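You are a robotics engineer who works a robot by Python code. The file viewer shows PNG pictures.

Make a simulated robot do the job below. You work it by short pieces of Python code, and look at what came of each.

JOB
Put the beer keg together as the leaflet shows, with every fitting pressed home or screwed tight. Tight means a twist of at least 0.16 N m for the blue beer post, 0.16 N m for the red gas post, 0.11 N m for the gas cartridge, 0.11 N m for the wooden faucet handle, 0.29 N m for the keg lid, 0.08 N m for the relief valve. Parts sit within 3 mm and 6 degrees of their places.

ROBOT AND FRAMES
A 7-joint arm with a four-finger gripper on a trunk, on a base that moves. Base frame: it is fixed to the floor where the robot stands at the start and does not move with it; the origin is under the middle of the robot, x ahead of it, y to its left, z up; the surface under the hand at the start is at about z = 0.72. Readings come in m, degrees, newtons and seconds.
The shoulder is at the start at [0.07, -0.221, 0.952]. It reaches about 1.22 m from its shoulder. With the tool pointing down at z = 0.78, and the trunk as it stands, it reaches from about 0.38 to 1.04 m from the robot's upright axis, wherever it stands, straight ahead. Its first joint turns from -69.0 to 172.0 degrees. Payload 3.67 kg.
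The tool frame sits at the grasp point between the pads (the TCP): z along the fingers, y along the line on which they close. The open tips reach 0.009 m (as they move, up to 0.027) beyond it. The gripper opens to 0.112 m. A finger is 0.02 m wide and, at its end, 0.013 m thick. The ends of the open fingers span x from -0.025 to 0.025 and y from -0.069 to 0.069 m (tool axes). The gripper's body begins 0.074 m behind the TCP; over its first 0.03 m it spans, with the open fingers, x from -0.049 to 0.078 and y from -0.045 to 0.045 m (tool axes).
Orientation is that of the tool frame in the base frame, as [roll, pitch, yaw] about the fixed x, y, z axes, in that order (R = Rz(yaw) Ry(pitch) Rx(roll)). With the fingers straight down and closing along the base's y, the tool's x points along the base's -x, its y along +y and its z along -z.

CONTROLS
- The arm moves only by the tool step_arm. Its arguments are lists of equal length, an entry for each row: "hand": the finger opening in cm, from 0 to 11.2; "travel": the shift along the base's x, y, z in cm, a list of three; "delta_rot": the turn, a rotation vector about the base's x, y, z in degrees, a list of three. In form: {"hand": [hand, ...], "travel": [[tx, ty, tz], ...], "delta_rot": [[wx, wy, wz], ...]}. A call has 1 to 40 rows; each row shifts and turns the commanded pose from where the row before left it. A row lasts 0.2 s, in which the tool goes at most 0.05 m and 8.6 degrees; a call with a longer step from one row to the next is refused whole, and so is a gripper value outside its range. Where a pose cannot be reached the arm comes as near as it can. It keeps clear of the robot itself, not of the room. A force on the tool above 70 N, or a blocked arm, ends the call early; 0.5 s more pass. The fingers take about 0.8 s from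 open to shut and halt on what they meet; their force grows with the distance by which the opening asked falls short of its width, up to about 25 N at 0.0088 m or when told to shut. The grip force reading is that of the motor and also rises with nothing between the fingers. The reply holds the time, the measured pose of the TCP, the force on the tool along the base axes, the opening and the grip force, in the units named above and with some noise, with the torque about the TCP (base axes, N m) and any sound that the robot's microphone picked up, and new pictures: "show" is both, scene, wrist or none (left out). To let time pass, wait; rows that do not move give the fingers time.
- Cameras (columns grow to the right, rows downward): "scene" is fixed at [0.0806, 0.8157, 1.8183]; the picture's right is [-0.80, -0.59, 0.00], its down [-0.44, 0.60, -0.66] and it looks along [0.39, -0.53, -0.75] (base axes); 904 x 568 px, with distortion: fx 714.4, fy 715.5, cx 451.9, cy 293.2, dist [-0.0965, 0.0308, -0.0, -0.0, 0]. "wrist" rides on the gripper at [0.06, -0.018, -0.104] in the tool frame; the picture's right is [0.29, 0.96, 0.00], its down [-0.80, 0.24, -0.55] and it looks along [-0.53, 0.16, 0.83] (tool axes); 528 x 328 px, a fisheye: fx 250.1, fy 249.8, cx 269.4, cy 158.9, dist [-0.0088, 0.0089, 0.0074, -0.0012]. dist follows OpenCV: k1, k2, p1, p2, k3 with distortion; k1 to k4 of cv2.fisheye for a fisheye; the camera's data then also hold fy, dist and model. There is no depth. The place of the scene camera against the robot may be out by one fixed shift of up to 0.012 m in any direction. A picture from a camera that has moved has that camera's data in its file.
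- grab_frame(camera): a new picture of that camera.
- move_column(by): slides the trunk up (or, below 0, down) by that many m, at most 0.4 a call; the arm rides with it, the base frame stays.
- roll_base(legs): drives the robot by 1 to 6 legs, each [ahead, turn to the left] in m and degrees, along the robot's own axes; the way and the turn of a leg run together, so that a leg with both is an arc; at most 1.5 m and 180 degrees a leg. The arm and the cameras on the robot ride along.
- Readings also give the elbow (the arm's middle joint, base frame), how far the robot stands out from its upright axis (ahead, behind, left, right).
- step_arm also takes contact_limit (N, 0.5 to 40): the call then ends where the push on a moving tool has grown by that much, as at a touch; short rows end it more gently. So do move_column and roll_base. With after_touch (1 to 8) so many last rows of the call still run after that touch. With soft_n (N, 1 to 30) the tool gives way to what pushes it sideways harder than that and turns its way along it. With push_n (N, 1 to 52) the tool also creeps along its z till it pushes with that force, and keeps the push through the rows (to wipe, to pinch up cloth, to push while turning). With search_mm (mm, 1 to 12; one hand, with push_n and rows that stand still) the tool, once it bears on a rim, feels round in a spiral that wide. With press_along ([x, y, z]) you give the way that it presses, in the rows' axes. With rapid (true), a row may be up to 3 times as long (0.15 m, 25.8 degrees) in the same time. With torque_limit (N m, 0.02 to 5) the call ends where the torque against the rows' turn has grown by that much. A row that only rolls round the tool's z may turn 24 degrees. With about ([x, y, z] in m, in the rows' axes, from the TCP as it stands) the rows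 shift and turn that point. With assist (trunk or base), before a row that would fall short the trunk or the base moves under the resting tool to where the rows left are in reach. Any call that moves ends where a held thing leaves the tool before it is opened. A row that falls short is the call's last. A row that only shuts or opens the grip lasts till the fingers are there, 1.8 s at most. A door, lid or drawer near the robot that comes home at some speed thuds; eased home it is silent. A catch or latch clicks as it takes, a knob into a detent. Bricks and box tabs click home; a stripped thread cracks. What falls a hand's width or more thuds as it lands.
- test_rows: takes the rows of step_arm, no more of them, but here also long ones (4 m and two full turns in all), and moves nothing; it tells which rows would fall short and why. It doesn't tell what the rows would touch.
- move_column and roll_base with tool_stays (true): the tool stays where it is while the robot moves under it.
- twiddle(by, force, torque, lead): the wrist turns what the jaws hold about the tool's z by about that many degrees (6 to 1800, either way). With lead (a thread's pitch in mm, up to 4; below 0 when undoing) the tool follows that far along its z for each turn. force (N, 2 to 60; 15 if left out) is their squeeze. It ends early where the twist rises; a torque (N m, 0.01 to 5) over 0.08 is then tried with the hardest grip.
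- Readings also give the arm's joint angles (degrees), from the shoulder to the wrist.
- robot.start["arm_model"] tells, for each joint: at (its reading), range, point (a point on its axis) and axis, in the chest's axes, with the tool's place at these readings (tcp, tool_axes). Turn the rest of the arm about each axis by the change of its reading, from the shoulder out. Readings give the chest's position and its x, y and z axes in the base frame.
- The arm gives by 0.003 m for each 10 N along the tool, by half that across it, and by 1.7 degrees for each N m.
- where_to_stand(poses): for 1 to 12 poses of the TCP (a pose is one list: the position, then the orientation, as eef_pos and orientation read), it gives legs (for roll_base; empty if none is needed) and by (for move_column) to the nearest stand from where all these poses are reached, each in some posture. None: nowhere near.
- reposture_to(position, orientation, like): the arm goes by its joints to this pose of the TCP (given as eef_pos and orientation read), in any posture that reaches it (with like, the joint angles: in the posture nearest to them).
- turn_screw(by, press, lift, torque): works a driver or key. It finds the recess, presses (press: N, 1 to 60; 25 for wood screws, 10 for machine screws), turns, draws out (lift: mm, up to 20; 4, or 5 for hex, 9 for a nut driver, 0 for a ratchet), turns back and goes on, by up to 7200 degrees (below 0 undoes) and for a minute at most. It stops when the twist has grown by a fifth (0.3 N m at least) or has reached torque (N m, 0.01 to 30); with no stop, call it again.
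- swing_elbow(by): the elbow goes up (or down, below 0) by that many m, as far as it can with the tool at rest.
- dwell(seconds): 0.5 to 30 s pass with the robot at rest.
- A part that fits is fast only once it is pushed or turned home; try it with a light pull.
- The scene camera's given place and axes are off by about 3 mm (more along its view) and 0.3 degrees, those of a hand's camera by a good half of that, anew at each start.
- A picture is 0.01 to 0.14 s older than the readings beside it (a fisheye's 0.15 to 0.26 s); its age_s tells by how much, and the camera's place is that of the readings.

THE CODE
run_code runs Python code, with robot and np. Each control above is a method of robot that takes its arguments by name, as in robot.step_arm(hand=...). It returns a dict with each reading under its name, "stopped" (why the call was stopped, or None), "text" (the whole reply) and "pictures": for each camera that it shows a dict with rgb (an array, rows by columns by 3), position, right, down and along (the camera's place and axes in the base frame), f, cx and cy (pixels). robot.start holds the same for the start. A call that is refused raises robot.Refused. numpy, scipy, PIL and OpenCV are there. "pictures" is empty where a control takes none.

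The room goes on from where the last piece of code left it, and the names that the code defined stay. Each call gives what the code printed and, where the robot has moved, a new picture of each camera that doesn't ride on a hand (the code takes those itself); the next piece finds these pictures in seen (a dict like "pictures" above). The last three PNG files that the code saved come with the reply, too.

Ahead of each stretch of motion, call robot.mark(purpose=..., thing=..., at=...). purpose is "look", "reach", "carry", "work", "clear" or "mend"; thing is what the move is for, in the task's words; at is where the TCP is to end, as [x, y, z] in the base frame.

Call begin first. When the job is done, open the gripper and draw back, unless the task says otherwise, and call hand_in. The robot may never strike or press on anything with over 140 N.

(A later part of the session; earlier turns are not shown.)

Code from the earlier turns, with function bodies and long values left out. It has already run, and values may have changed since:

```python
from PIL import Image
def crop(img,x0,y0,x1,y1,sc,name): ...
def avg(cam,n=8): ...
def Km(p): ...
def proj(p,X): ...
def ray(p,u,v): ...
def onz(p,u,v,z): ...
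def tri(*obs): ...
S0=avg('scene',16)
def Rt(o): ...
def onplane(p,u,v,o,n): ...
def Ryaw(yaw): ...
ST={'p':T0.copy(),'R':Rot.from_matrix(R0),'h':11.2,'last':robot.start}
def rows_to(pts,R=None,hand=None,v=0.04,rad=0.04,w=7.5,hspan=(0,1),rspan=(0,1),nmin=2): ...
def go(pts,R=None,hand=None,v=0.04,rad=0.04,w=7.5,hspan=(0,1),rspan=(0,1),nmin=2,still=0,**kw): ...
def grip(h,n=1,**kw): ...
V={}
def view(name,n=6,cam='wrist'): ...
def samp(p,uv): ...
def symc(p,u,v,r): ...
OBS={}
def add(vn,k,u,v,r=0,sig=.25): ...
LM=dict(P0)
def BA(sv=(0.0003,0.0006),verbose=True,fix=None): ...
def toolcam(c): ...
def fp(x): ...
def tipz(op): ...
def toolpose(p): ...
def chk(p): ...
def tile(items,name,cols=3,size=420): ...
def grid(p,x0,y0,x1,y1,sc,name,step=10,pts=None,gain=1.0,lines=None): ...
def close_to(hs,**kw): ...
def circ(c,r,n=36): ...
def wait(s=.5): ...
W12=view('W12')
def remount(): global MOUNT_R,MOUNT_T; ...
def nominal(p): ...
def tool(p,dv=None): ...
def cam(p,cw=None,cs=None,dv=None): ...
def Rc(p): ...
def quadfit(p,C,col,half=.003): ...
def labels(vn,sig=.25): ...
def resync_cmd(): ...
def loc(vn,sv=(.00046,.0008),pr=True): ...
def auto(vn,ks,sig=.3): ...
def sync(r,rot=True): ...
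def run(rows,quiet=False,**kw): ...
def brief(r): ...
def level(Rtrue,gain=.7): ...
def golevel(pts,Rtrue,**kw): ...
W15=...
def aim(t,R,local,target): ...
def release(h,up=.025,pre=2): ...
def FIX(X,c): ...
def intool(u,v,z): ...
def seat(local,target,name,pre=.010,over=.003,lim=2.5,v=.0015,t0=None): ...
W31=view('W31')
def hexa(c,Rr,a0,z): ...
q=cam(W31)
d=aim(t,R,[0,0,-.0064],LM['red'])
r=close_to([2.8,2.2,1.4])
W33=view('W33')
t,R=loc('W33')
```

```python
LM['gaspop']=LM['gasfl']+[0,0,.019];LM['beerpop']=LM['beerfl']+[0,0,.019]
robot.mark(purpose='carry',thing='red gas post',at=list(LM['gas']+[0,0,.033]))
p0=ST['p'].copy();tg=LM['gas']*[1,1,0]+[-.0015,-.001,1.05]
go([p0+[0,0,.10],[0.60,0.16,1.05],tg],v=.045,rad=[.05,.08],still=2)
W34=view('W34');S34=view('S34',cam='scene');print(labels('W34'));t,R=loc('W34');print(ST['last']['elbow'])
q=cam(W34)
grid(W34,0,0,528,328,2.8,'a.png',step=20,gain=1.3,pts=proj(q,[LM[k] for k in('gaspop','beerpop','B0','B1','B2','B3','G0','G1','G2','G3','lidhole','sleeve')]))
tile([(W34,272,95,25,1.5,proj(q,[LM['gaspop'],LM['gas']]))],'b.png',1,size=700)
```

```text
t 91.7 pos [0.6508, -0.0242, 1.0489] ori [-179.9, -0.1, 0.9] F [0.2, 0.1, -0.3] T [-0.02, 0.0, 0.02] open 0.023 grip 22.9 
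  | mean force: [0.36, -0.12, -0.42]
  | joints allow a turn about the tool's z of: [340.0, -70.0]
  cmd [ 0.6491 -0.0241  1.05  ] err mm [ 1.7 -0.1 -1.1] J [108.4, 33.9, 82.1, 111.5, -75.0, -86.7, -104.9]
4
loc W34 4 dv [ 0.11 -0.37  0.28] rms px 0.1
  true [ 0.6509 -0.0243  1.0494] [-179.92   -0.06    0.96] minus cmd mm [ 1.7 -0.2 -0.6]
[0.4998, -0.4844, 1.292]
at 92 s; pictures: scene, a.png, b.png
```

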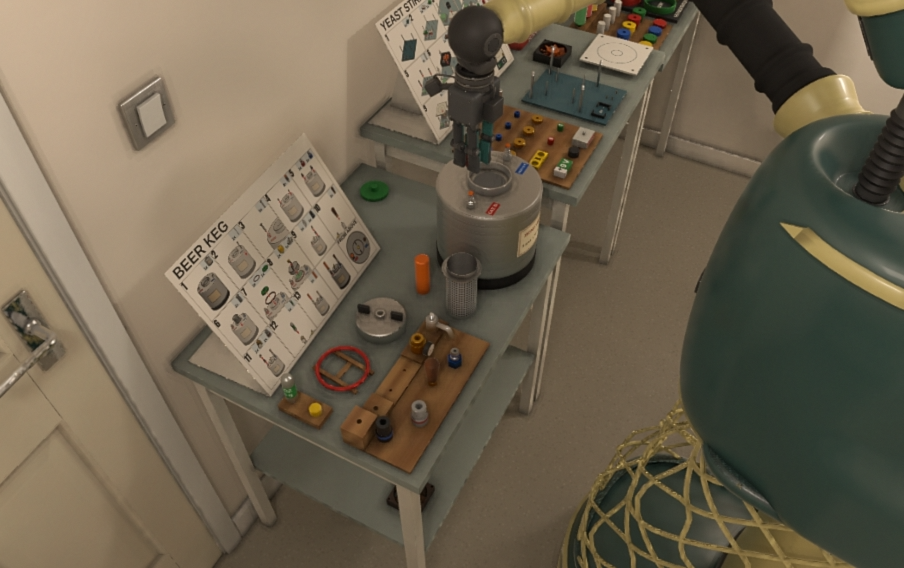

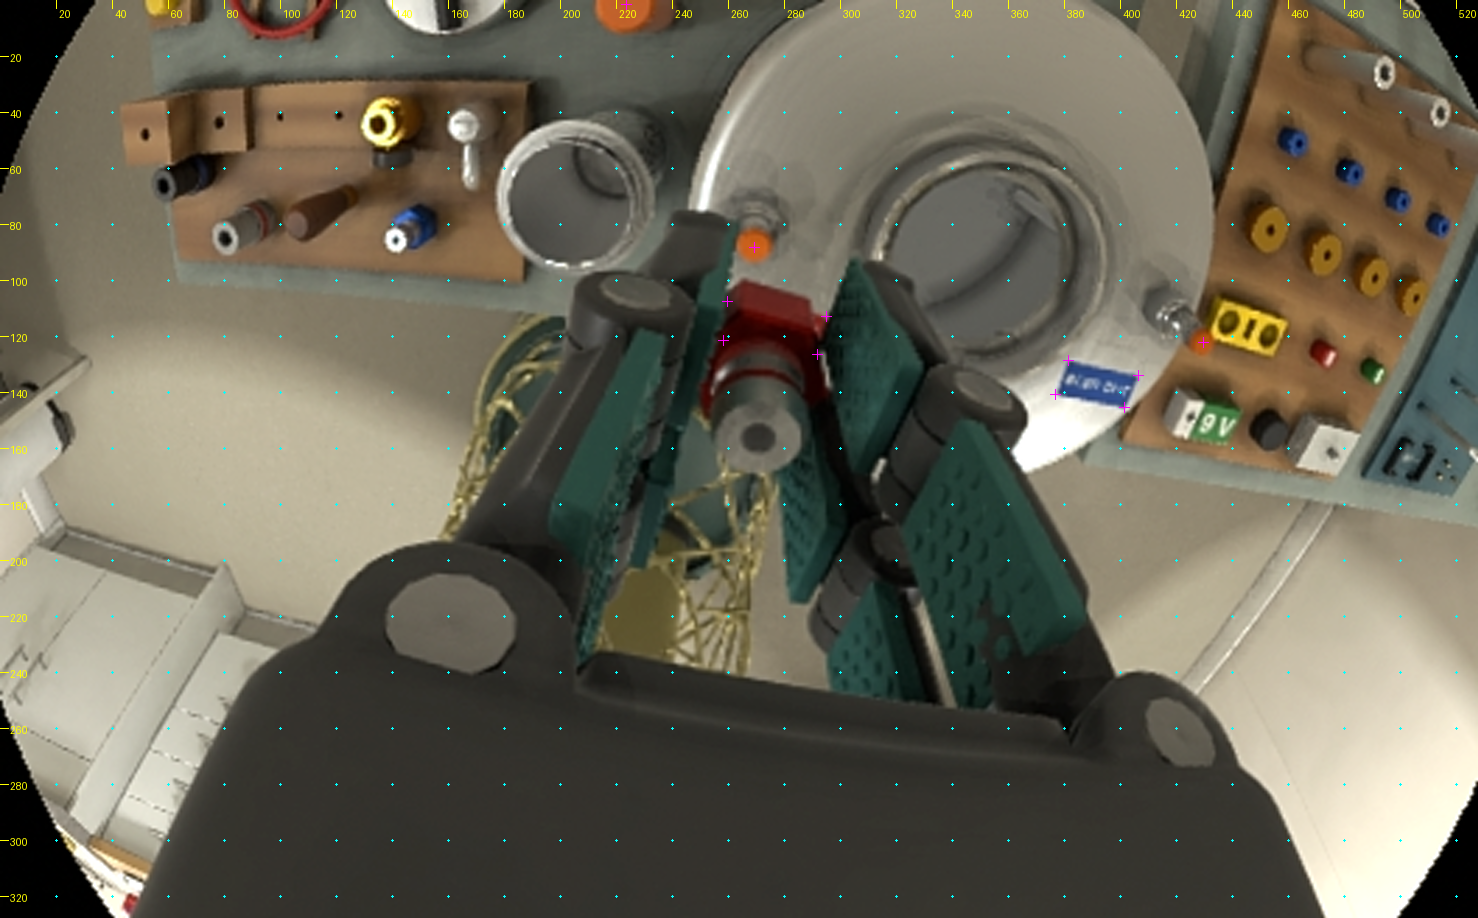

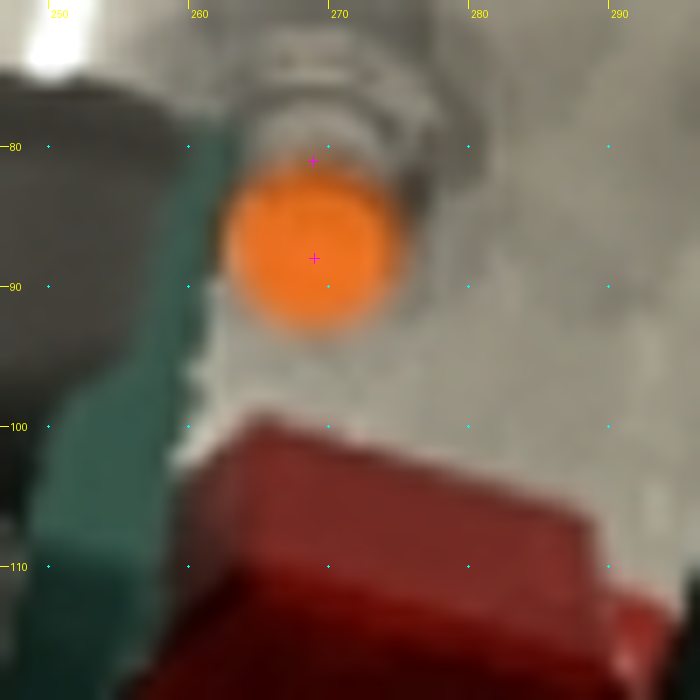

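```python
add('W34','gaspop',268.9,87.5,sig=.4);auto('W34',dict(grey=.008,blue=.005,reg=.007));t,R=loc('W34')
LOCP=np.array([-.0002,-.0002,.033])
d=aim(t,R,LOCP,LM['gas']+[0,0,.007]);p0=ST['p']+[d[0],d[1],0]
go([p0+[0,0,-.02],p0+[0,0,d[2]]],v=.012,rad=.01,still=1)
W35=view('W35');labels('W35');auto('W35',dict(grey=.008,blue=.005,reg=.007));t,R=loc('W35')
d=aim(t,R,LOCP,LM['gas']);print('offset',d*1e3);p0=ST['p']+[d[0],d[1],0]
r=go([p0+[0,0,-.0005],p0+[0,0,d[2]-.012]],v=.0015,rad=.0005,contact_limit=3)
W36=view('W36');S36=view('S36',cam='scene');labels('W36');auto('W36',dict(grey=.008,blue=.005,reg=.007));t,R=loc('W36');print('stub top in tool',R.T@(LM['gas']-t)*1e3)
tile([(W36,272,120,55,1.5,None),(S36,470,195,25,1.5,None)],'b.png',2,size=700)
```

```text
no blue [141.3879  85.9659] [135.0651  78.3643]
loc W34 7 dv [-0.13 -0.55  0.07] rms px 0.16
  true [ 0.6507 -0.0245  1.0492] [-179.92   -0.05    1.  ] minus cmd mm [ 1.5 -0.4 -0.8]
t 93.9 pos [0.6507, -0.0226, 0.9733] ori [-179.8, -0.1, 0.9] F [0.4, 0.3, -0.3] T [0.02, 0.01, -0.01] open 0.023 grip 22.4 
  | joints allow a turn about the tool's z of: [340.0, -70.0]
  cmd [ 0.6493 -0.023   0.9725] err mm [1.4 0.4 0.8] J [104.0, 33.6, 78.8, 112.8, -80.6, -82.3, -103.7]
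loc W35 7 dv [ 0.6  -0.25  0.22] rms px 0.17
  true [ 0.6515 -0.023   0.9732] [-179.84    0.02    0.99] minus cmd mm [2.2 0.  0.7]
offset [-0.6463 -0.4418 -8.5051]
t 97.3 pos [0.6503, -0.0233, 0.9546] ori [-179.8, 0.0, 0.9] F [-1.3, 2.1, -2.0] T [0.01, 0.06, -0.01] open 0.023 grip 22.8 STOP
  | joints allow a turn about the tool's z of: [340.0, -70.0]
  | stopped in row 15: the force on the tool changed by as much as was asked; the commanded pose now lies on the row's line, as far along as the tool got
  cmd [ 0.6487 -0.0234  0.9546] err mm [1.6 0.1 0. ] J [103.4, 33.6, 77.6, 113.0, -81.6, -81.1, -103.5]
no blue [114.5559 106.5604] [108.3535  98.1137]
loc W36 6 dv [ 0.14 -0.46  0.55] rms px 0.15
  true [ 0.6507 -0.0238  0.9557] [-179.83    0.01    0.98] minus cmd mm [ 2.  -0.3  1.2]
stub top in tool [-0.     -0.55   24.0659]
at 97 s; pictures: scene, b.png
```

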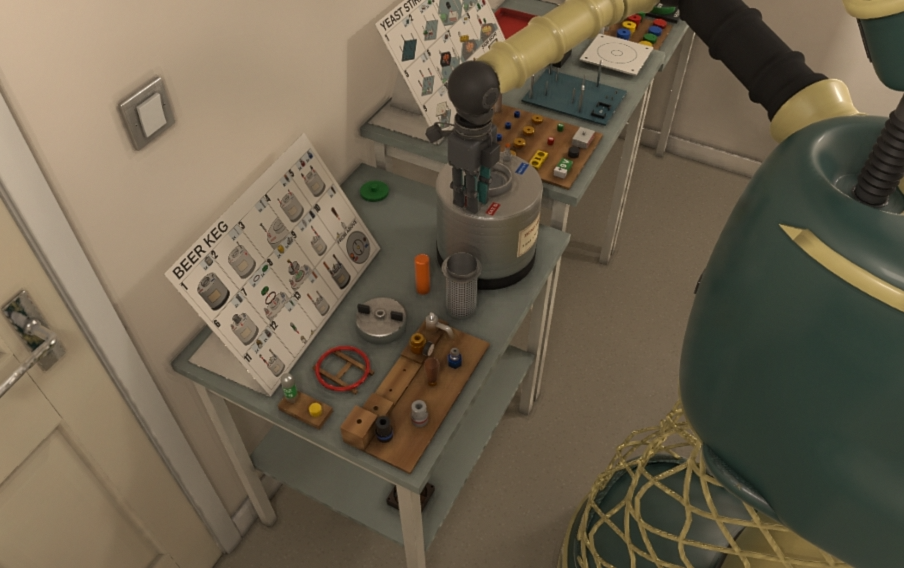

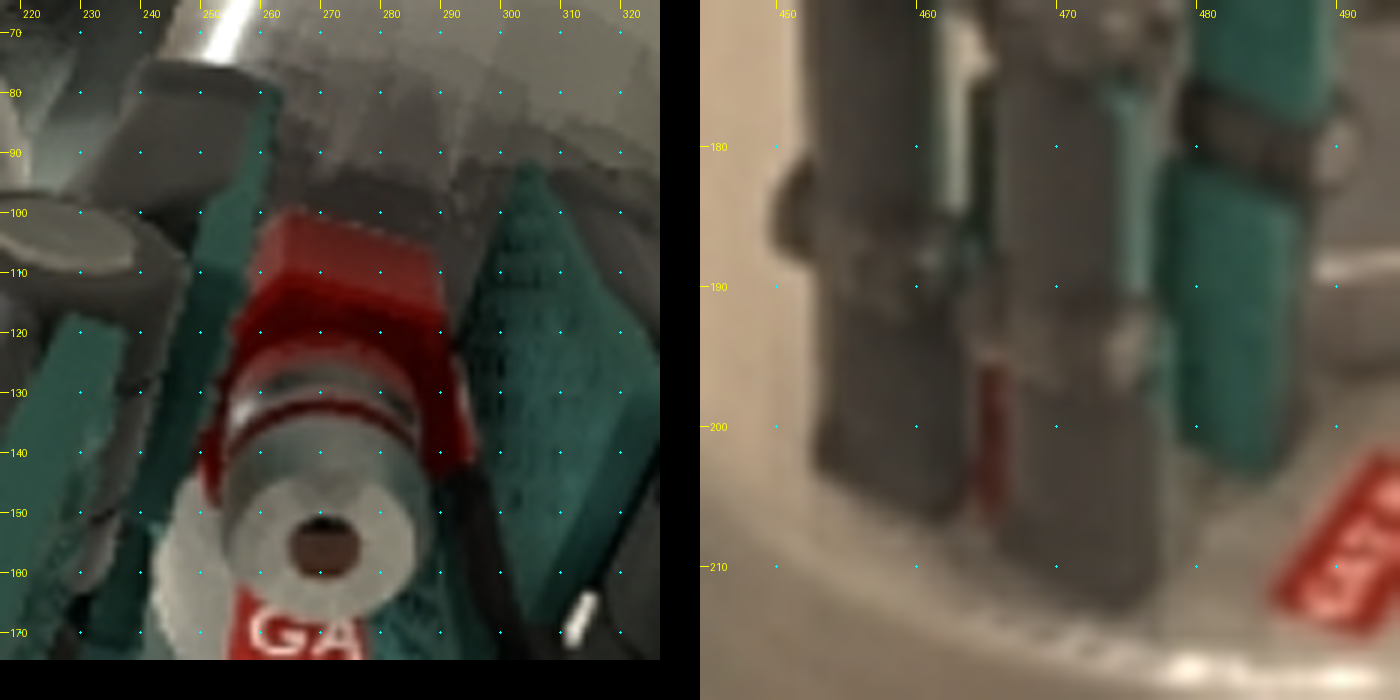

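```python
def turn(deg,step=10,**kw):
    n=max(1,int(np.ceil(abs(deg)/step)));w=np.ones(n)
    if n>5: w=np.r_[.5,np.ones(n-1),.5]
    w=w/w.sum()*deg
    return run(dict(hand=[ST['h']]*len(w),travel=[[0,0,0]]*len(w),delta_rot=[[0,0,-float(x)] for x in w]),**kw)
robot.mark(purpose='work',thing='red gas post',at=list(LM['gas']+[0,0,.021]))
r=turn(200,10,push_n=3,torque_limit=0.1)
W37=view('W37')
grid(W37,100,0,450,220,4,'a.png',step=20,gain=1.4)
```

```text
t 101.9 pos [0.6505, -0.0231, 0.9551] ori [179.9, 0.1, 160.8] F [-0.7, 0.1, 5.7] T [-0.04, 0.01, 0.02] open 0.0224 grip 22.3 
  | joints allow a turn about the tool's z of: [140.0, -270.0]
  cmd [ 0.6487 -0.0234  0.9551] err mm [1.8 0.3 0. ] J [125.1, 24.2, 50.9, 113.0, -65.7, -59.3, 90.0]
at 102 s; pictures: scene, a.png
```

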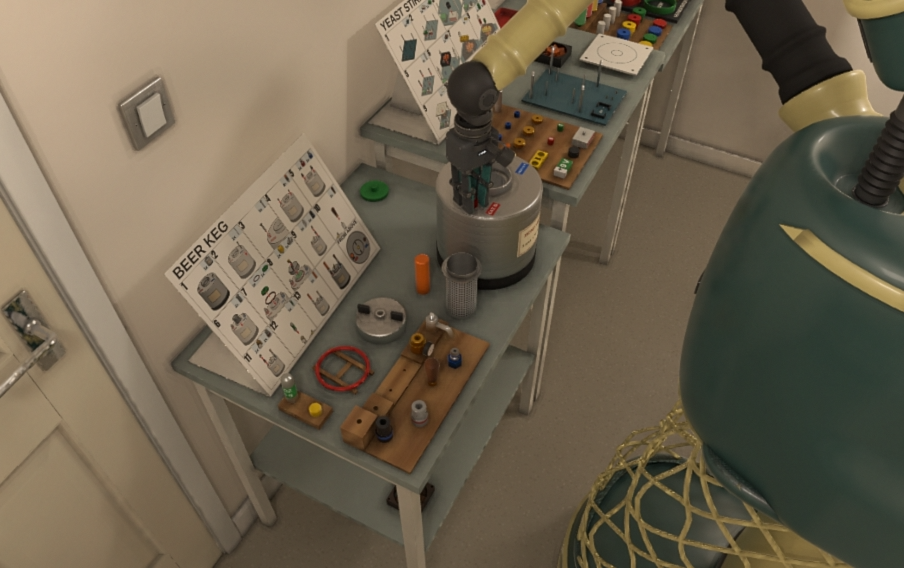

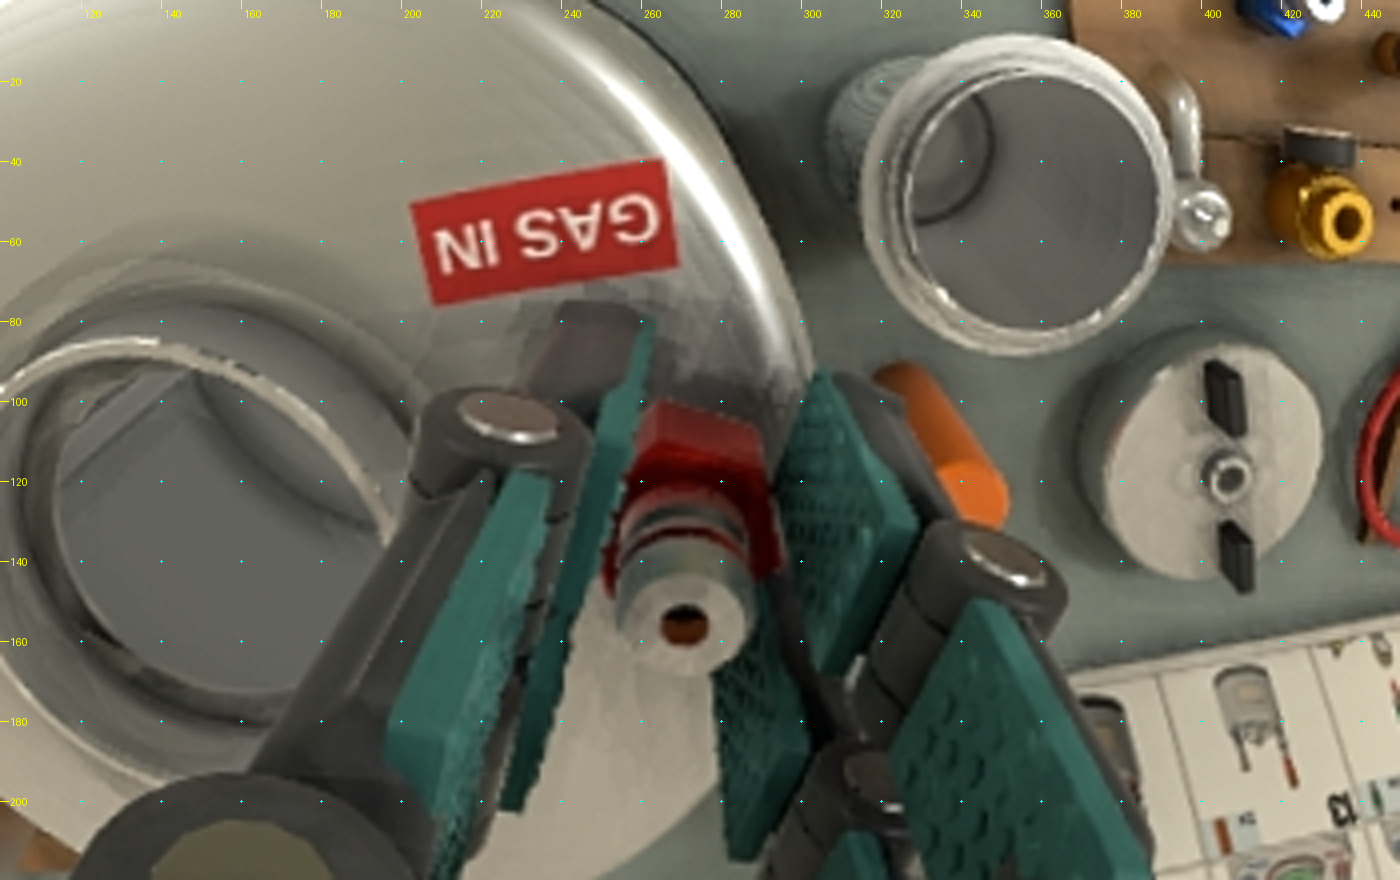

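```python
labels('W37');auto('W37',dict(reg=.007,lidhole=.006));t,R=loc('W37');print('stub top in tool',R.T@(LM['gas']-t)*1e3)
r=turn(120,6,push_n=3,torque_limit=0.1)
W38=view('W38');labels('W38');t,R=loc('W38');print('stub top in tool',R.T@(LM['gas']-t)*1e3)
grid(W38,100,0,450,220,4,'a.png',step=20,gain=1.4)
```

```text
no reg [436.3457  45.9366] [443.8081  46.046 ]
loc W37 3 dv [ 1.95 -1.78  0.42] rms px 1.28
  true [ 0.652  -0.0245  0.956 ] [179.95   0.03 160.86] minus cmd mm [ 3.4 -1.   0.9]
stub top in tool [ 1.742   0.7759 24.3642]
t 106.4 pos [0.6504, -0.0233, 0.9546] ori [180.0, -0.4, 41.2] F [0.4, 0.9, 1.4] T [0.11, 0.11, 0.01] open 0.0224 grip 22.2 
  | joints allow a turn about the tool's z of: [20.0, -360.0]
  cmd [ 0.6487 -0.0234  0.9546] err mm [1.7 0.1 0. ] J [144.8, -2.4, 21.7, 113.2, -18.4, -34.0, 173.5]
loc W38 1 dv [ 1.24 -1.2   0.14] rms px 0.24
  true [ 0.652  -0.0243  0.9547] [-179.93   -0.4    41.14] minus cmd mm [ 3.4 -0.8  0.1]
stub top in tool [-0.4519 -1.7455 23.0069]
at 106 s; pictures: scene, a.png
```

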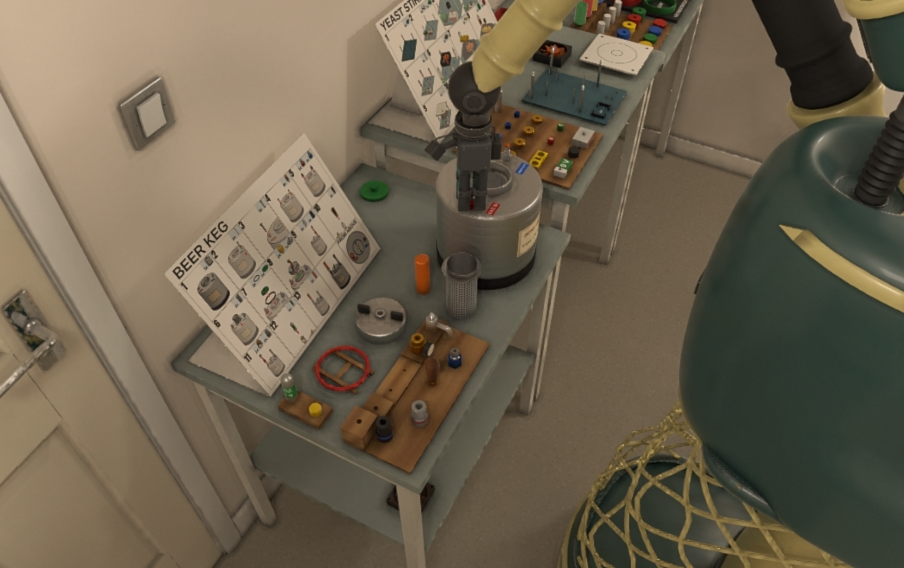

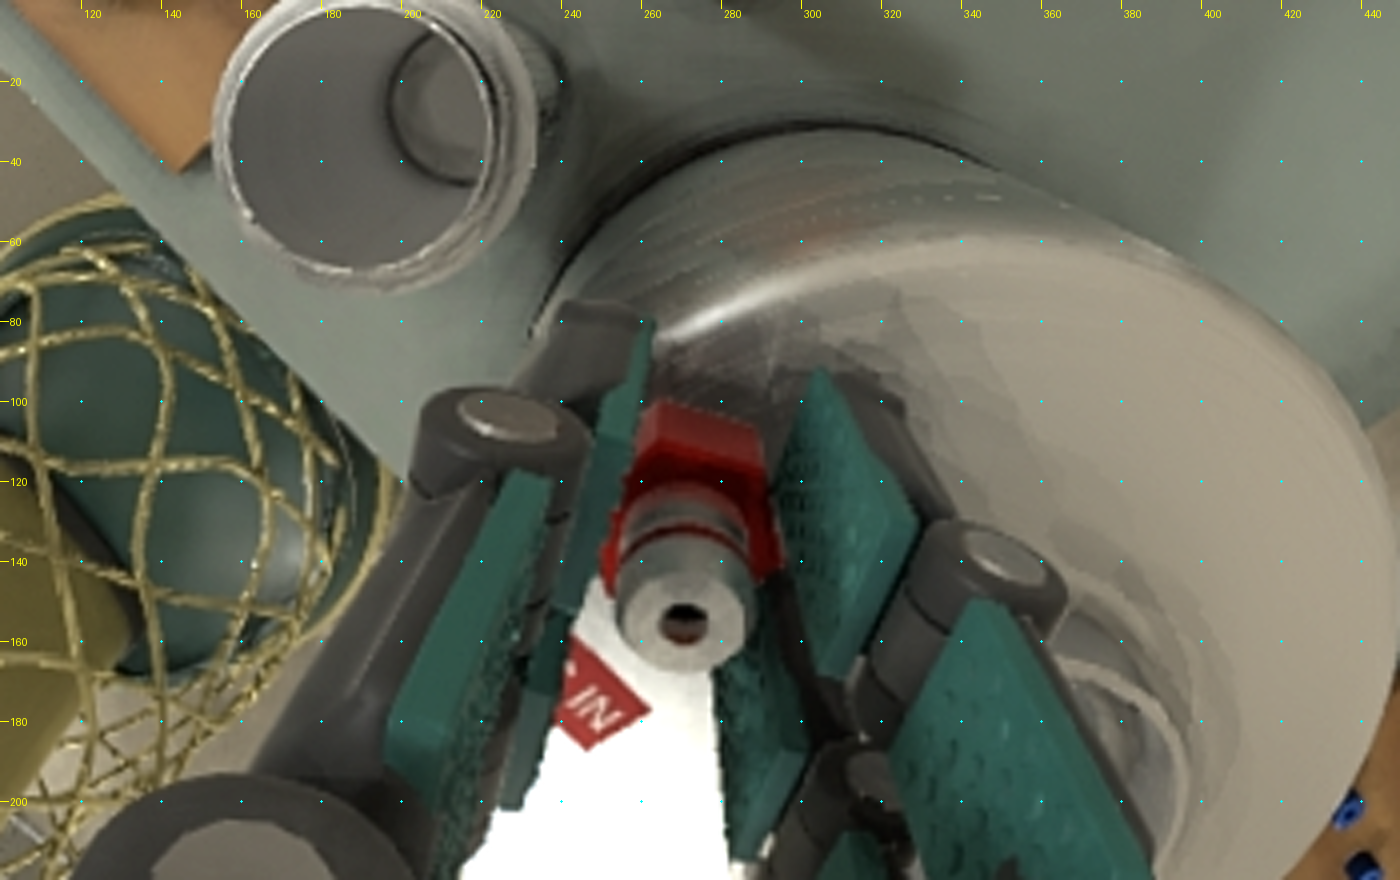

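```python
for k in [k for k in OBS if k[0] in('W37','W38')]: del OBS[k]
KC=(LM['gas']+LM['beer'])/2;print(KC)
def ov(p,box,sc,circs,gain=1.3,name=None,n=48):
    q=cam(p);return grid(p,*box,sc,name,gain=gain,step=20,lines=[proj(q,circ([c[0],c[1],z],r,n)) for c,z,r in circs])
cs=[(KC,.940,.0425),(KC,.940,.038),(KC,.9185,.0425)]
def sheet(ims,name,cols=2):
    w=max(i.size[0] for i in ims);h=max(i.size[1] for i in ims);I=Image.new('RGB',(w*cols,h*((len(ims)+cols-1)//cols)))
    for i,m in enumerate(ims): I.paste(m,(w*(i%cols),h*(i//cols)))
    I.save(name)
sheet([ov(S0,(458,150,522,206),11,cs),ov(W12,(320,55,450,190),5,cs),ov(W15,(120,10,240,130),5.5,cs),ov(W34,(298,40,408,140),6,cs)],'a.png')
```

```text
[ 0.6631 -0.1042  0.9317]
at 106 s; pictures: a.png
```

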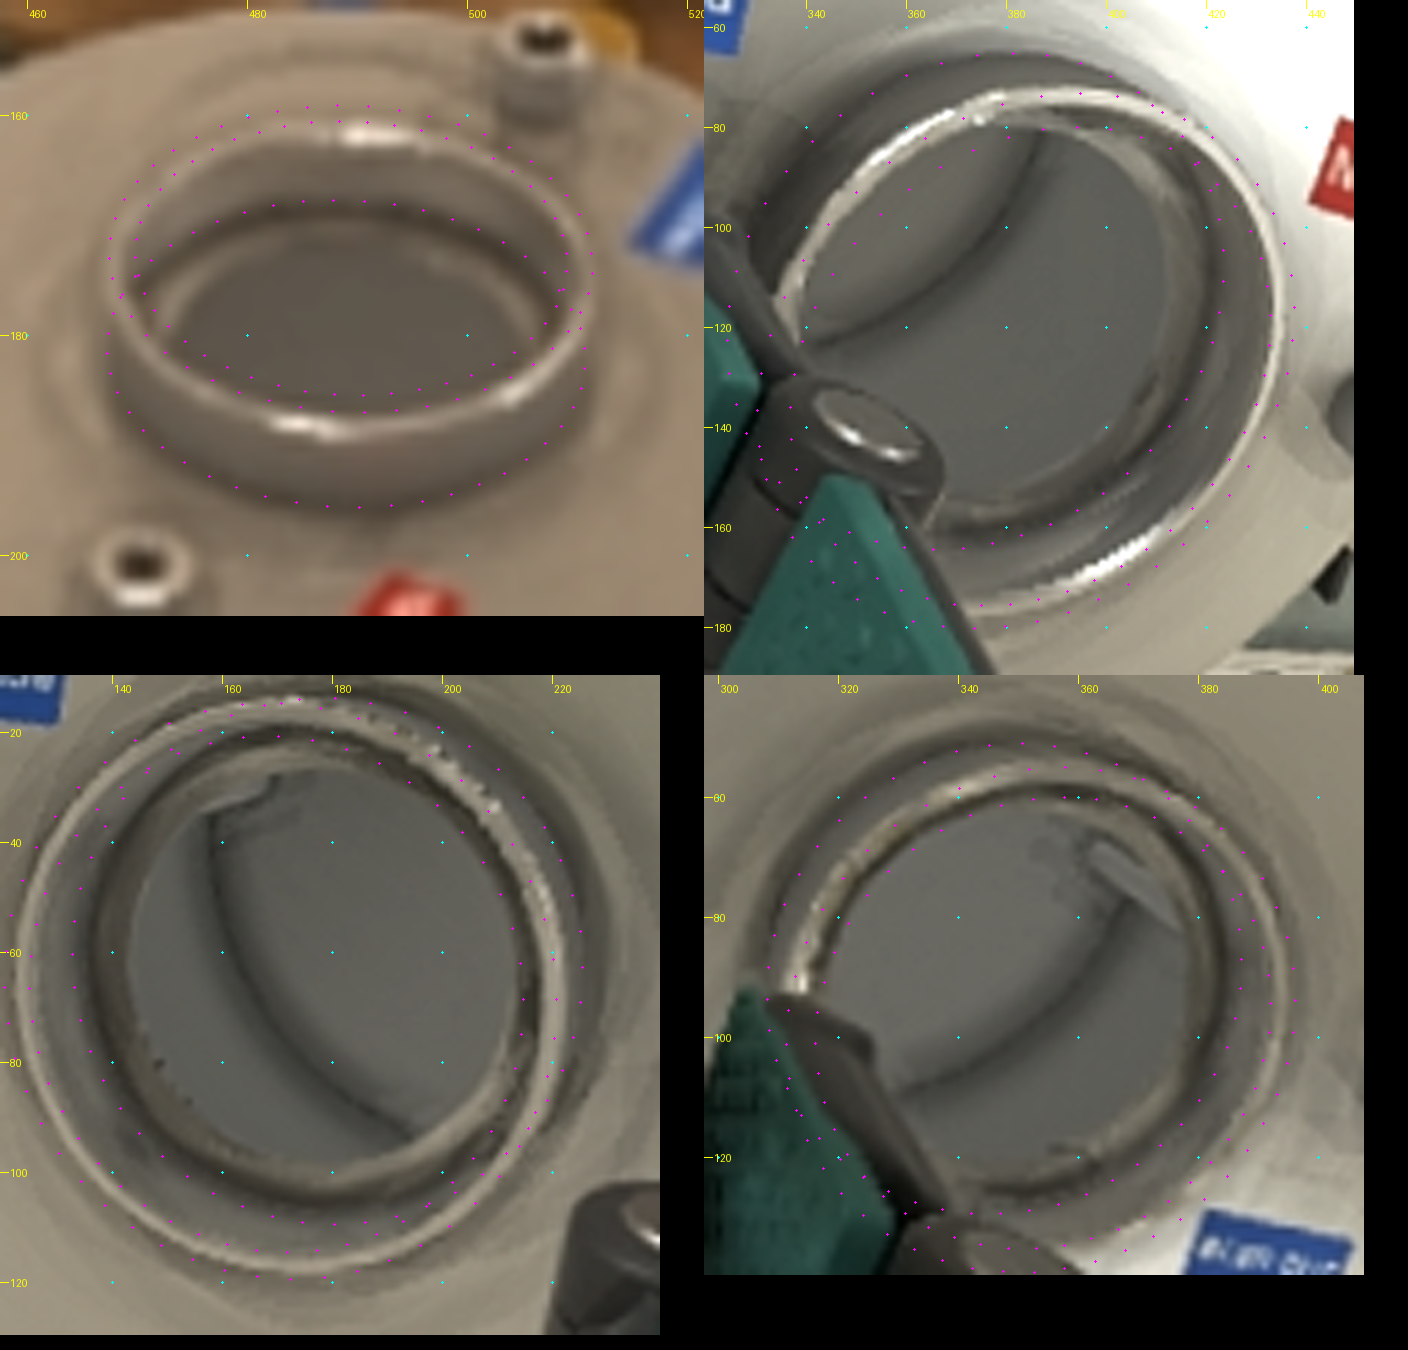

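```python
def restroke(back,hopen,hmid,hgrip,lift=.012,dxyz=(0,0,0)):
    H=[];T=[];D=[]
    def row(h,z,a,xy=(0,0)): H.append(h);T.append([xy[0]*100,xy[1]*100,z*100]);D.append([0,0,a])
    row(hopen,0,0);row(hopen,lift*.5,0)
    n=int(np.ceil(back/22))+1;w=np.r_[.5,np.ones(n-2),.5];w=w/w.sum()*back
    for i,a in enumerate(w): row(hmid if i<n-1 else hopen,lift*.5 if i==0 else (-lift*.3 if i==n-1 else 0),float(a),(dxyz[0]/n,dxyz[1]/n))
    row(hopen,-lift*.7+dxyz[2],0);row(hopen,0,0);row(hgrip,0,0)
    return run(dict(hand=H,travel=T,delta_rot=D))
r=restroke(300,2.9,3.3,1.4)
W39=view('W39');labels('W39');t,R=loc('W39');print('stub top in tool',R.T@(LM['gas']-t)*1e3,symc(W39,270.5,155.5,8))
grid(W39,200,60,350,200,5,'a.png',step=20,gain=1.4)
```

```text
Traceback (most recent call last):
  File "code50", line 10, in <module>
    r=restroke(300,2.9,3.3,1.4)
  File "code50", line 9, in restroke
    return run(dict(hand=H,travel=T,delta_rot=D))
  File "code26", line 27, in run
    r=robot.step_arm(**sub,**kw)
Refused: row 3 steps farther than a row can; nothing moved
at 106 s; pictures: scene
```

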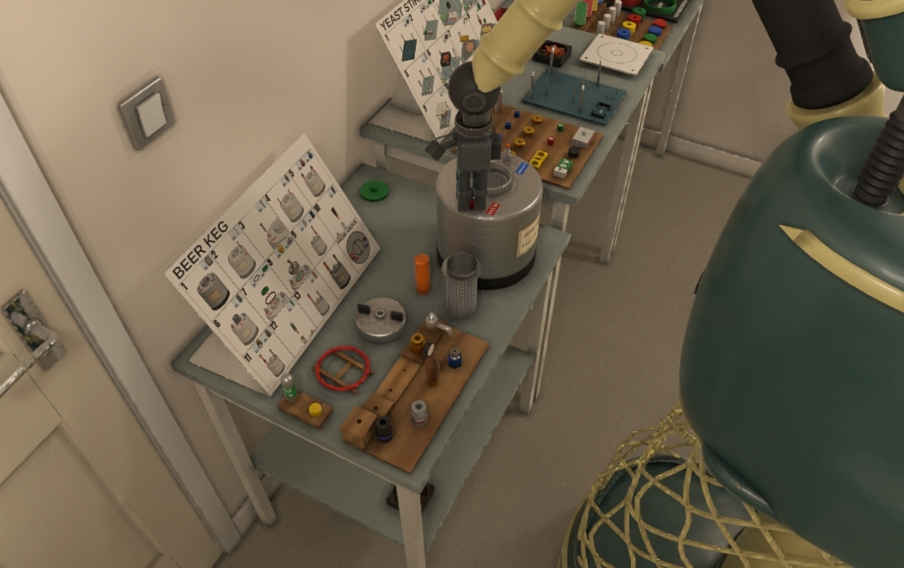

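```python
def restroke(back,hopen,hmid,hgrip,lift=.012,dxyz=(0,0,0)):
    H=[];T=[];D=[]
    def row(h,z,a,xy=(0,0)): H.append(h);T.append([xy[0]*100,xy[1]*100,z*100]);D.append([0,0,a])
    row(hopen,0,0)
    if lift: row(hopen,lift*.5,0)
    row(hmid,lift*.5,8,dxyz[:2])
    n=int(np.ceil((back-16)/22))
    for i in range(n): row(hmid,0,(back-16)/n)
    row(hopen,-lift*.3,8)
    if lift or dxyz[2]: row(hopen,-lift*.7+dxyz[2],0)
    row(hopen,0,0);row(hgrip,0,0)
    return run(dict(hand=H,travel=T,delta_rot=D))
r=restroke(300,2.9,3.3,1.4)
W39=view('W39');labels('W39');t,R=loc('W39');print('stub top in tool',R.T@(LM['gas']-t)*1e3,symc(W39,270.5,155.5,8))
grid(W39,200,60,350,200,5,'a.png',step=20,gain=1.4)
```

```text
t 111.1 pos [0.6509, -0.0232, 0.9532] ori [-180.0, -0.1, -18.9] F [0.6, -2.0, -1.1] T [-0.02, -0.02, 0.04] open 0.0231 grip 20.4 
  | mean force: [0.08, -0.6, -0.2]
  | joints allow a turn about the tool's z of: [320.0, -90.0]
  cmd [ 0.6487 -0.0234  0.9546] err mm [ 2.2  0.2 -1.4] J [116.4, 29.3, 61.8, 113.1, -73.6, -68.7, -86.2]
loc W39 4 dv [-0.56  0.23  0.13] rms px 0.09
  true [ 0.6508 -0.0231  0.9541] [179.94  -0.1  -18.94] minus cmd mm [ 2.2  0.4 -0.5]
stub top in tool [-0.1926  0.1246 22.4304] [270.9312 156.2782]
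at 111 s; pictures: scene, a.png
```

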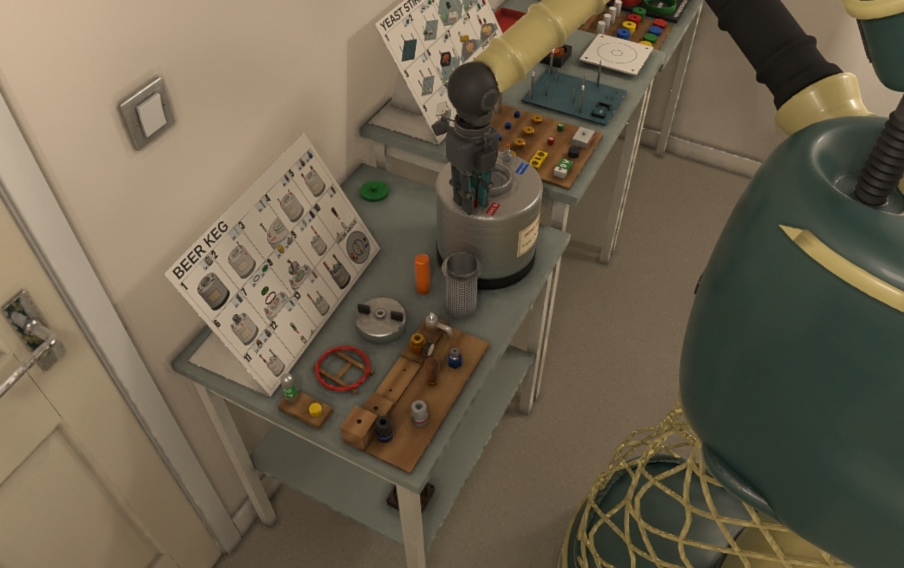

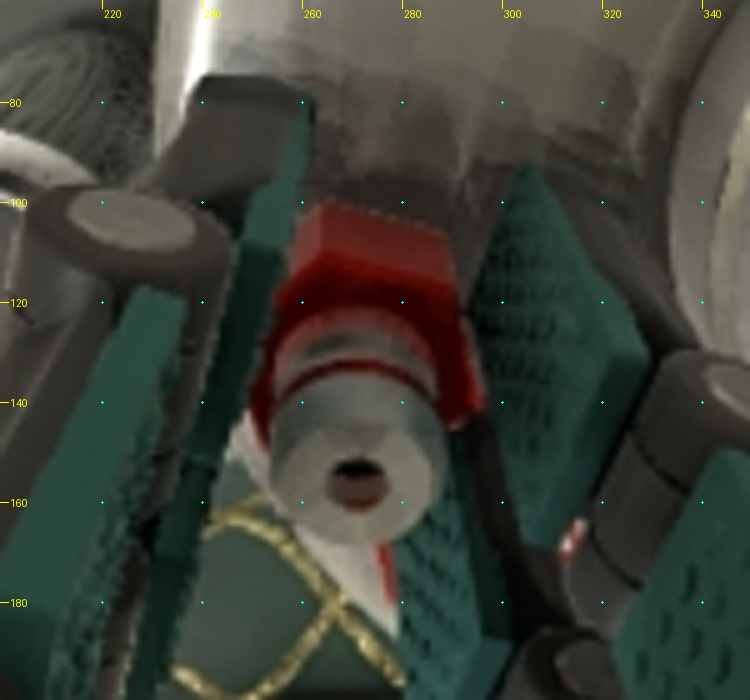

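```python
r=turn(280,8,push_n=2,torque_limit=0.1)
r=wait();brief(r)
W40=view('W40');labels('W40');t,R=loc('W40');print('stub top in tool',R.T@(LM['gas']-t)*1e3,symc(W40,270.5,155.5,8))
grid(W40,200,60,350,200,5,'a.png',step=20,gain=1.4)
```

```text
t 118.7 pos [0.6514, -0.0226, 0.9528] ori [179.9, 0.0, 61.0] F [-0.6, -3.8, 0.8] T [0.0, -0.01, 0.02] open 0.0231 grip 19.7 
  | joints allow a turn about the tool's z of: [10.0, -360.0]
  cmd [ 0.6487 -0.0234  0.9528] err mm [2.7 0.8 0. ] J [147.6, -11.2, 15.3, 113.0, 1.6, -32.8, 136.5]
t 119.2 pos [0.6514, -0.0226, 0.9528] ori [179.9, 0.0, 61.0] F [-1.4, -2.7, 0.1] T [-0.03, 0.0, -0.01] open 0.0231 grip 19.7 
  | mean force: [-1.76, -3.53, 0.08]
  true [ 0.6517 -0.0223  0.9529] [179.97   0.    61.  ] minus cmd mm [3.1 1.1 0.1]
stub top in tool [-1.22   -0.5739 21.2388] [270.8179 154.9985]
at 119 s; pictures: scene, a.png
```

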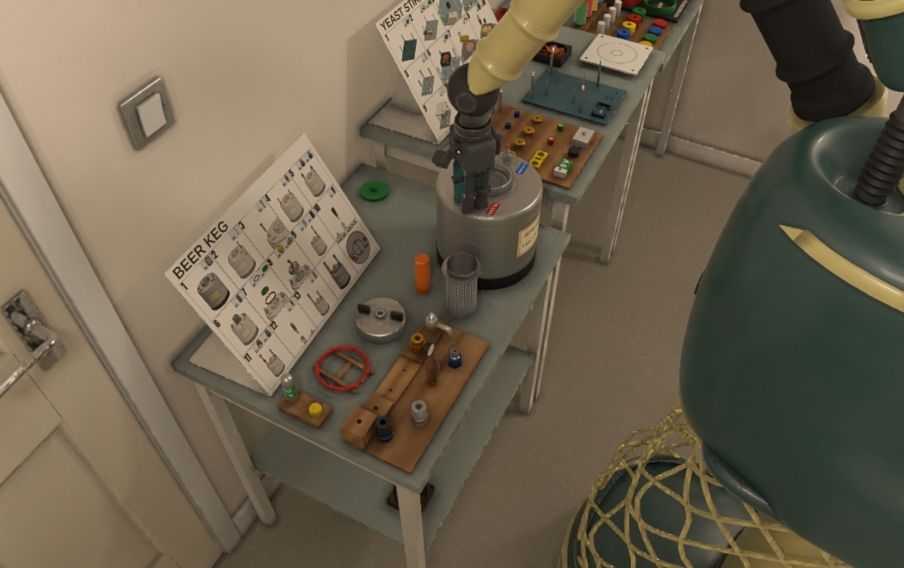

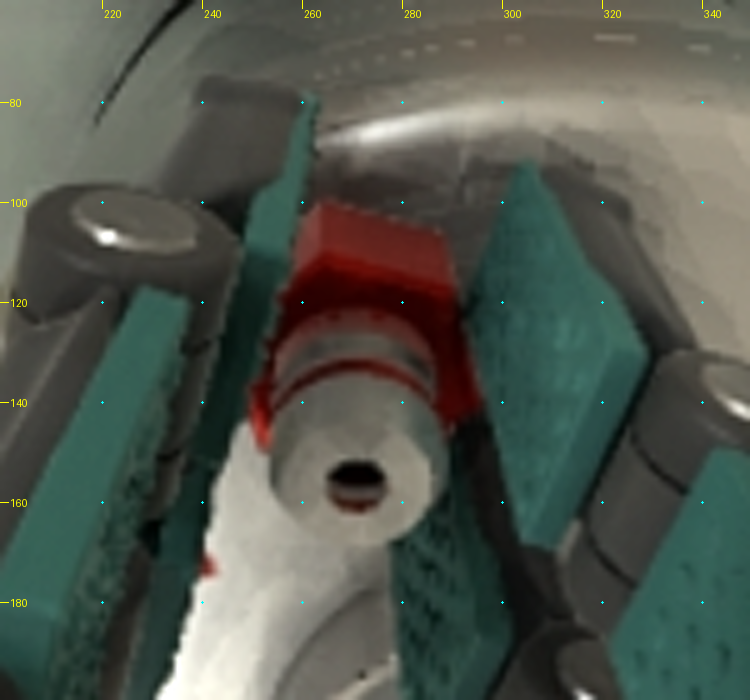

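```python
r=restroke(240,2.9,3.3,1.4,dxyz=(0,-.0004,0))
r=turn(220,6,push_n=2,torque_limit=0.1)
r=wait();brief(r)
W41=view('W41');labels('W41');t,R=loc('W41');print('stub top in tool',R.T@(LM['gas']-t)*1e3,symc(W41,270.5,155.5,8))
grid(W41,200,60,350,200,5,'a.png',step=20,gain=1.4)
```

```text
t 123.5 pos [0.6515, -0.0226, 0.9524] ori [-180.0, 0.0, -58.9] F [-1.4, 0.7, -0.2] T [-0.02, 0.04, 0.03] open 0.0231 grip 19.6 
  | mean force: [-0.3, 0.39, 0.31]
  | joints allow a turn about the tool's z of: [260.0, -120.0]
  cmd [ 0.6487 -0.0238  0.9528] err mm [ 2.8  1.2 -0.4] J [124.7, 24.4, 51.4, 113.0, -66.3, -59.7, -50.0]
t 131.4 pos [0.6497, -0.0226, 0.9509] ori [179.9, -0.4, 80.9] F [-0.8, -0.1, 0.5] T [0.0, 0.02, -0.03] open 0.0231 grip 24.5 
  | joints allow a turn about the tool's z of: [0.0, -340.0]
  cmd [ 0.6487 -0.0238  0.9509] err mm [1.  1.2 0. ] J [147.9, -12.2, 14.5, 113.1, 4.8, -32.6, 113.7]
t 131.9 pos [0.6497, -0.0226, 0.9509] ori [179.9, -0.4, 80.9] F [0.1, 0.5, 0.7] T [0.01, -0.02, -0.01] open 0.0231 grip 24.7 
  | mean force: [-0.45, 0.35, 0.26]
  true [ 0.6506 -0.0224  0.9513] [179.88  -0.37  80.96] minus cmd mm [2.  1.5 0.4]
stub top in tool [-0.8906  0.1006 19.5797] [270.8901 155.8349]
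at 132 s; pictures: scene, a.png
```

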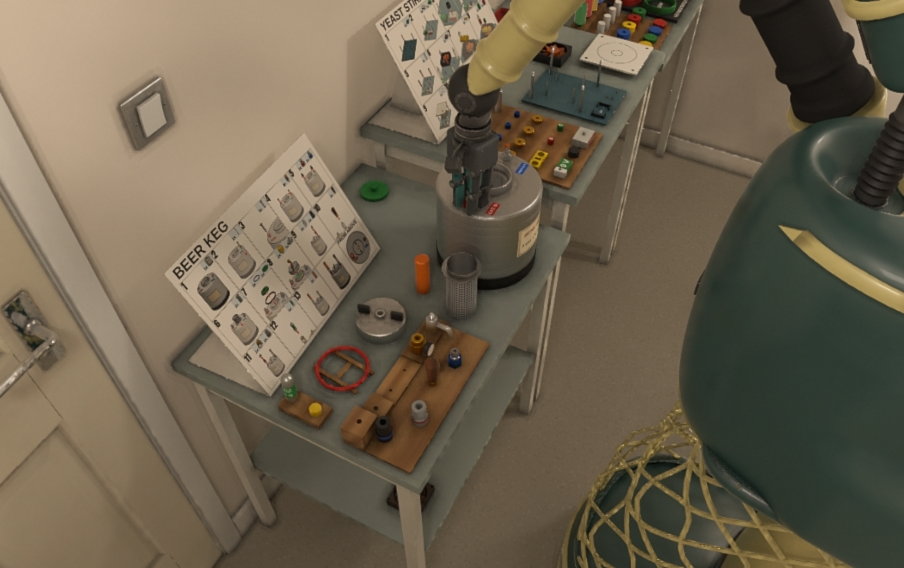

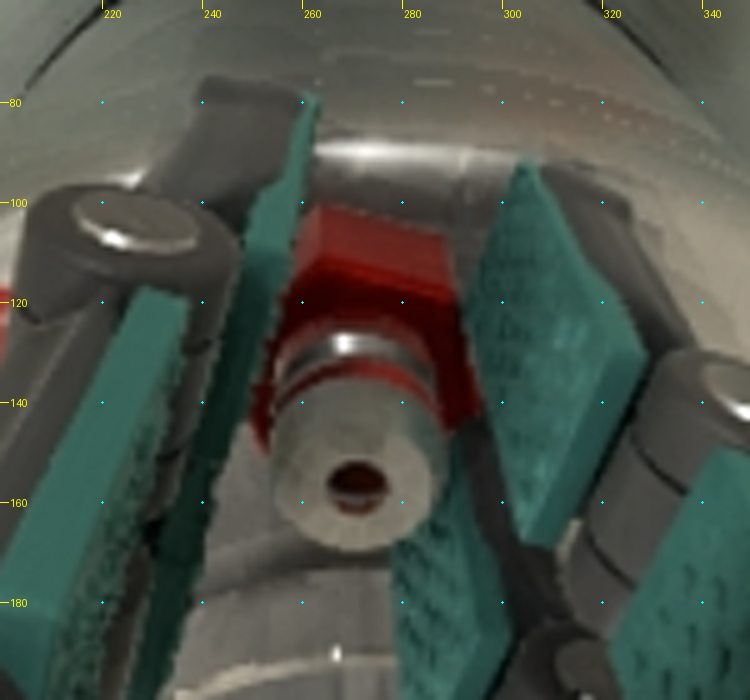

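```python
r=restroke(300,2.9,3.3,1.4)
r=turn(230,6,push_n=2,torque_limit=0.1)
r=wait();brief(r)
W42=view('W42');labels('W42');t,R=loc('W42');print('stub top in tool',R.T@(LM['gas']-t)*1e3,symc(W42,270.5,155.5,8))
grid(W42,200,60,350,200,5,'a.png',step=20,gain=1.4)
```

```text
t 136.6 pos [0.6499, -0.0231, 0.951] ori [-180.0, -0.1, 21.2] F [-0.6, 0.9, 0.6] T [0.0, 0.0, 0.03] open 0.0231 grip 20.5 
  | mean force: [0.65, -0.33, 0.38]
  | joints allow a turn about the tool's z of: [320.0, -40.0]
  cmd [ 0.6487 -0.0238  0.9509] err mm [1.2 0.7 0.1] J [119.7, 27.6, 57.5, 113.1, -71.0, -64.9, -127.4]
t 144.9 pos [0.6511, -0.0232, 0.95] ori [179.8, 0.0, 150.8] F [-0.9, -1.0, 0.2] T [-0.03, -0.02, 0.03] open 0.0231 grip 20.1 
  | joints allow a turn about the tool's z of: [40.0, -270.0]
  cmd [ 0.6487 -0.0238  0.95  ] err mm [2.4 0.6 0. ] J [145.5, -5.2, 19.6, 113.0, -12.1, -33.3, 58.5]
t 145.4 pos [0.6511, -0.0232, 0.95] ori [179.8, 0.0, 150.8] F [-0.4, 0.9, 0.6] T [-0.02, 0.02, 0.0] open 0.0231 grip 20.2 
  | mean force: [-0.63, 0.5, 0.62]
loc W42 8 dv [-0.09 -0.22 -0.17] rms px 0.09
  true [ 0.6503 -0.0228  0.95  ] [179.81  -0.14 150.8 ] minus cmd mm [1.6 1.1 0. ]
stub top in tool [-0.5306 -0.2087 18.3511] [270.9394 157.9812]
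at 145 s; pictures: scene, a.png
```

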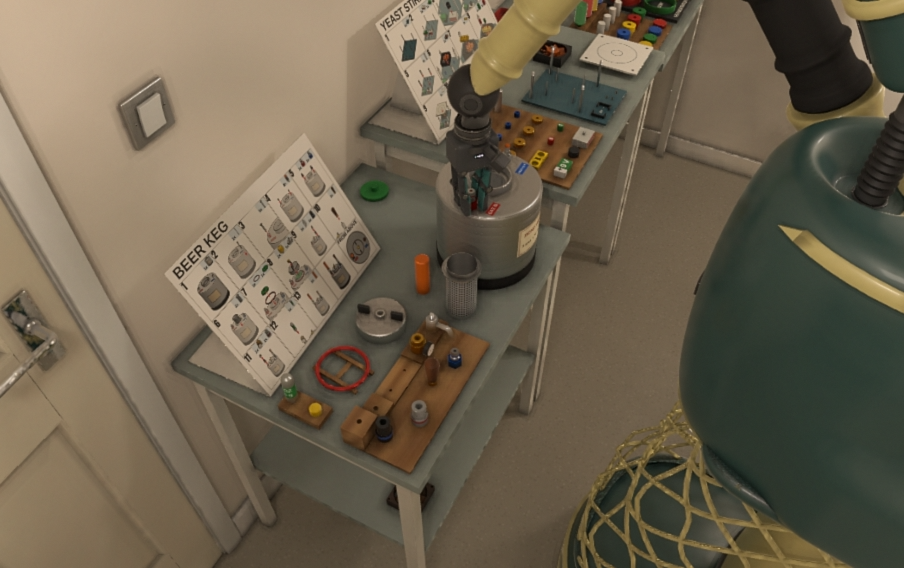

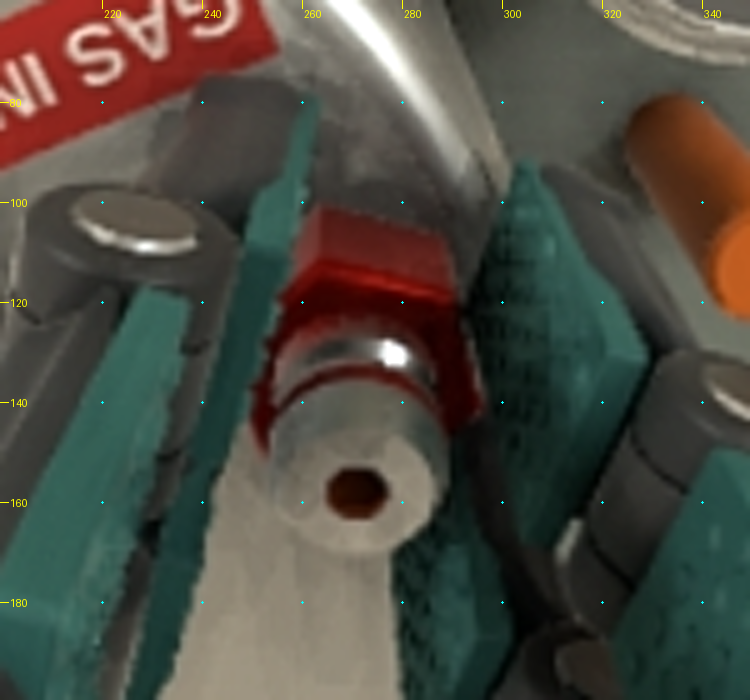

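```python
r=turn(70,4,push_n=2,torque_limit=0.1)
r=wait();brief(r)
W43=view('W43');labels('W43');t,R=loc('W43');print('stub top in tool',R.T@(LM['gas']-t)*1e3,symc(W43,270.5,157.5,8))
grid(W43,200,60,350,200,5,'a.png',step=20,gain=1.4)
```

```text
t 146.9 pos [0.6511, -0.0232, 0.95] ori [179.9, -0.1, 139.7] F [-1.1, 0.9, 0.0] T [-0.01, 0.01, -0.11] open 0.0231 grip 20.1 STOP
  | joints allow a turn about the tool's z of: [30.0, -290.0]
  | stopped in row 5: the torque grew by the amount asked; the commanded pose is now the measured one
  cmd [ 0.6487 -0.0238  0.95  ] err mm [2.4 0.6 0. ] J [146.2, -7.4, 18.0, 113.0, -7.1, -32.8, 65.3]
t 147.4 pos [0.6511, -0.0232, 0.95] ori [179.8, -0.2, 139.6] F [0.4, 1.9, 0.8] T [-0.06, 0.03, -0.1] open 0.0231 grip 19.9 
  | mean force: [-0.47, 0.77, 0.38]
loc W43 8 dv [-0.58  0.26  0.18] rms px 0.18
  true [ 0.6504 -0.0228  0.9501] [179.82  -0.2  139.65] minus cmd mm [1.8 1.1 0.1]
stub top in tool [-0.4771 -0.2231 18.4386] [270.9415 157.9793]
at 147 s; pictures: scene, a.png
```

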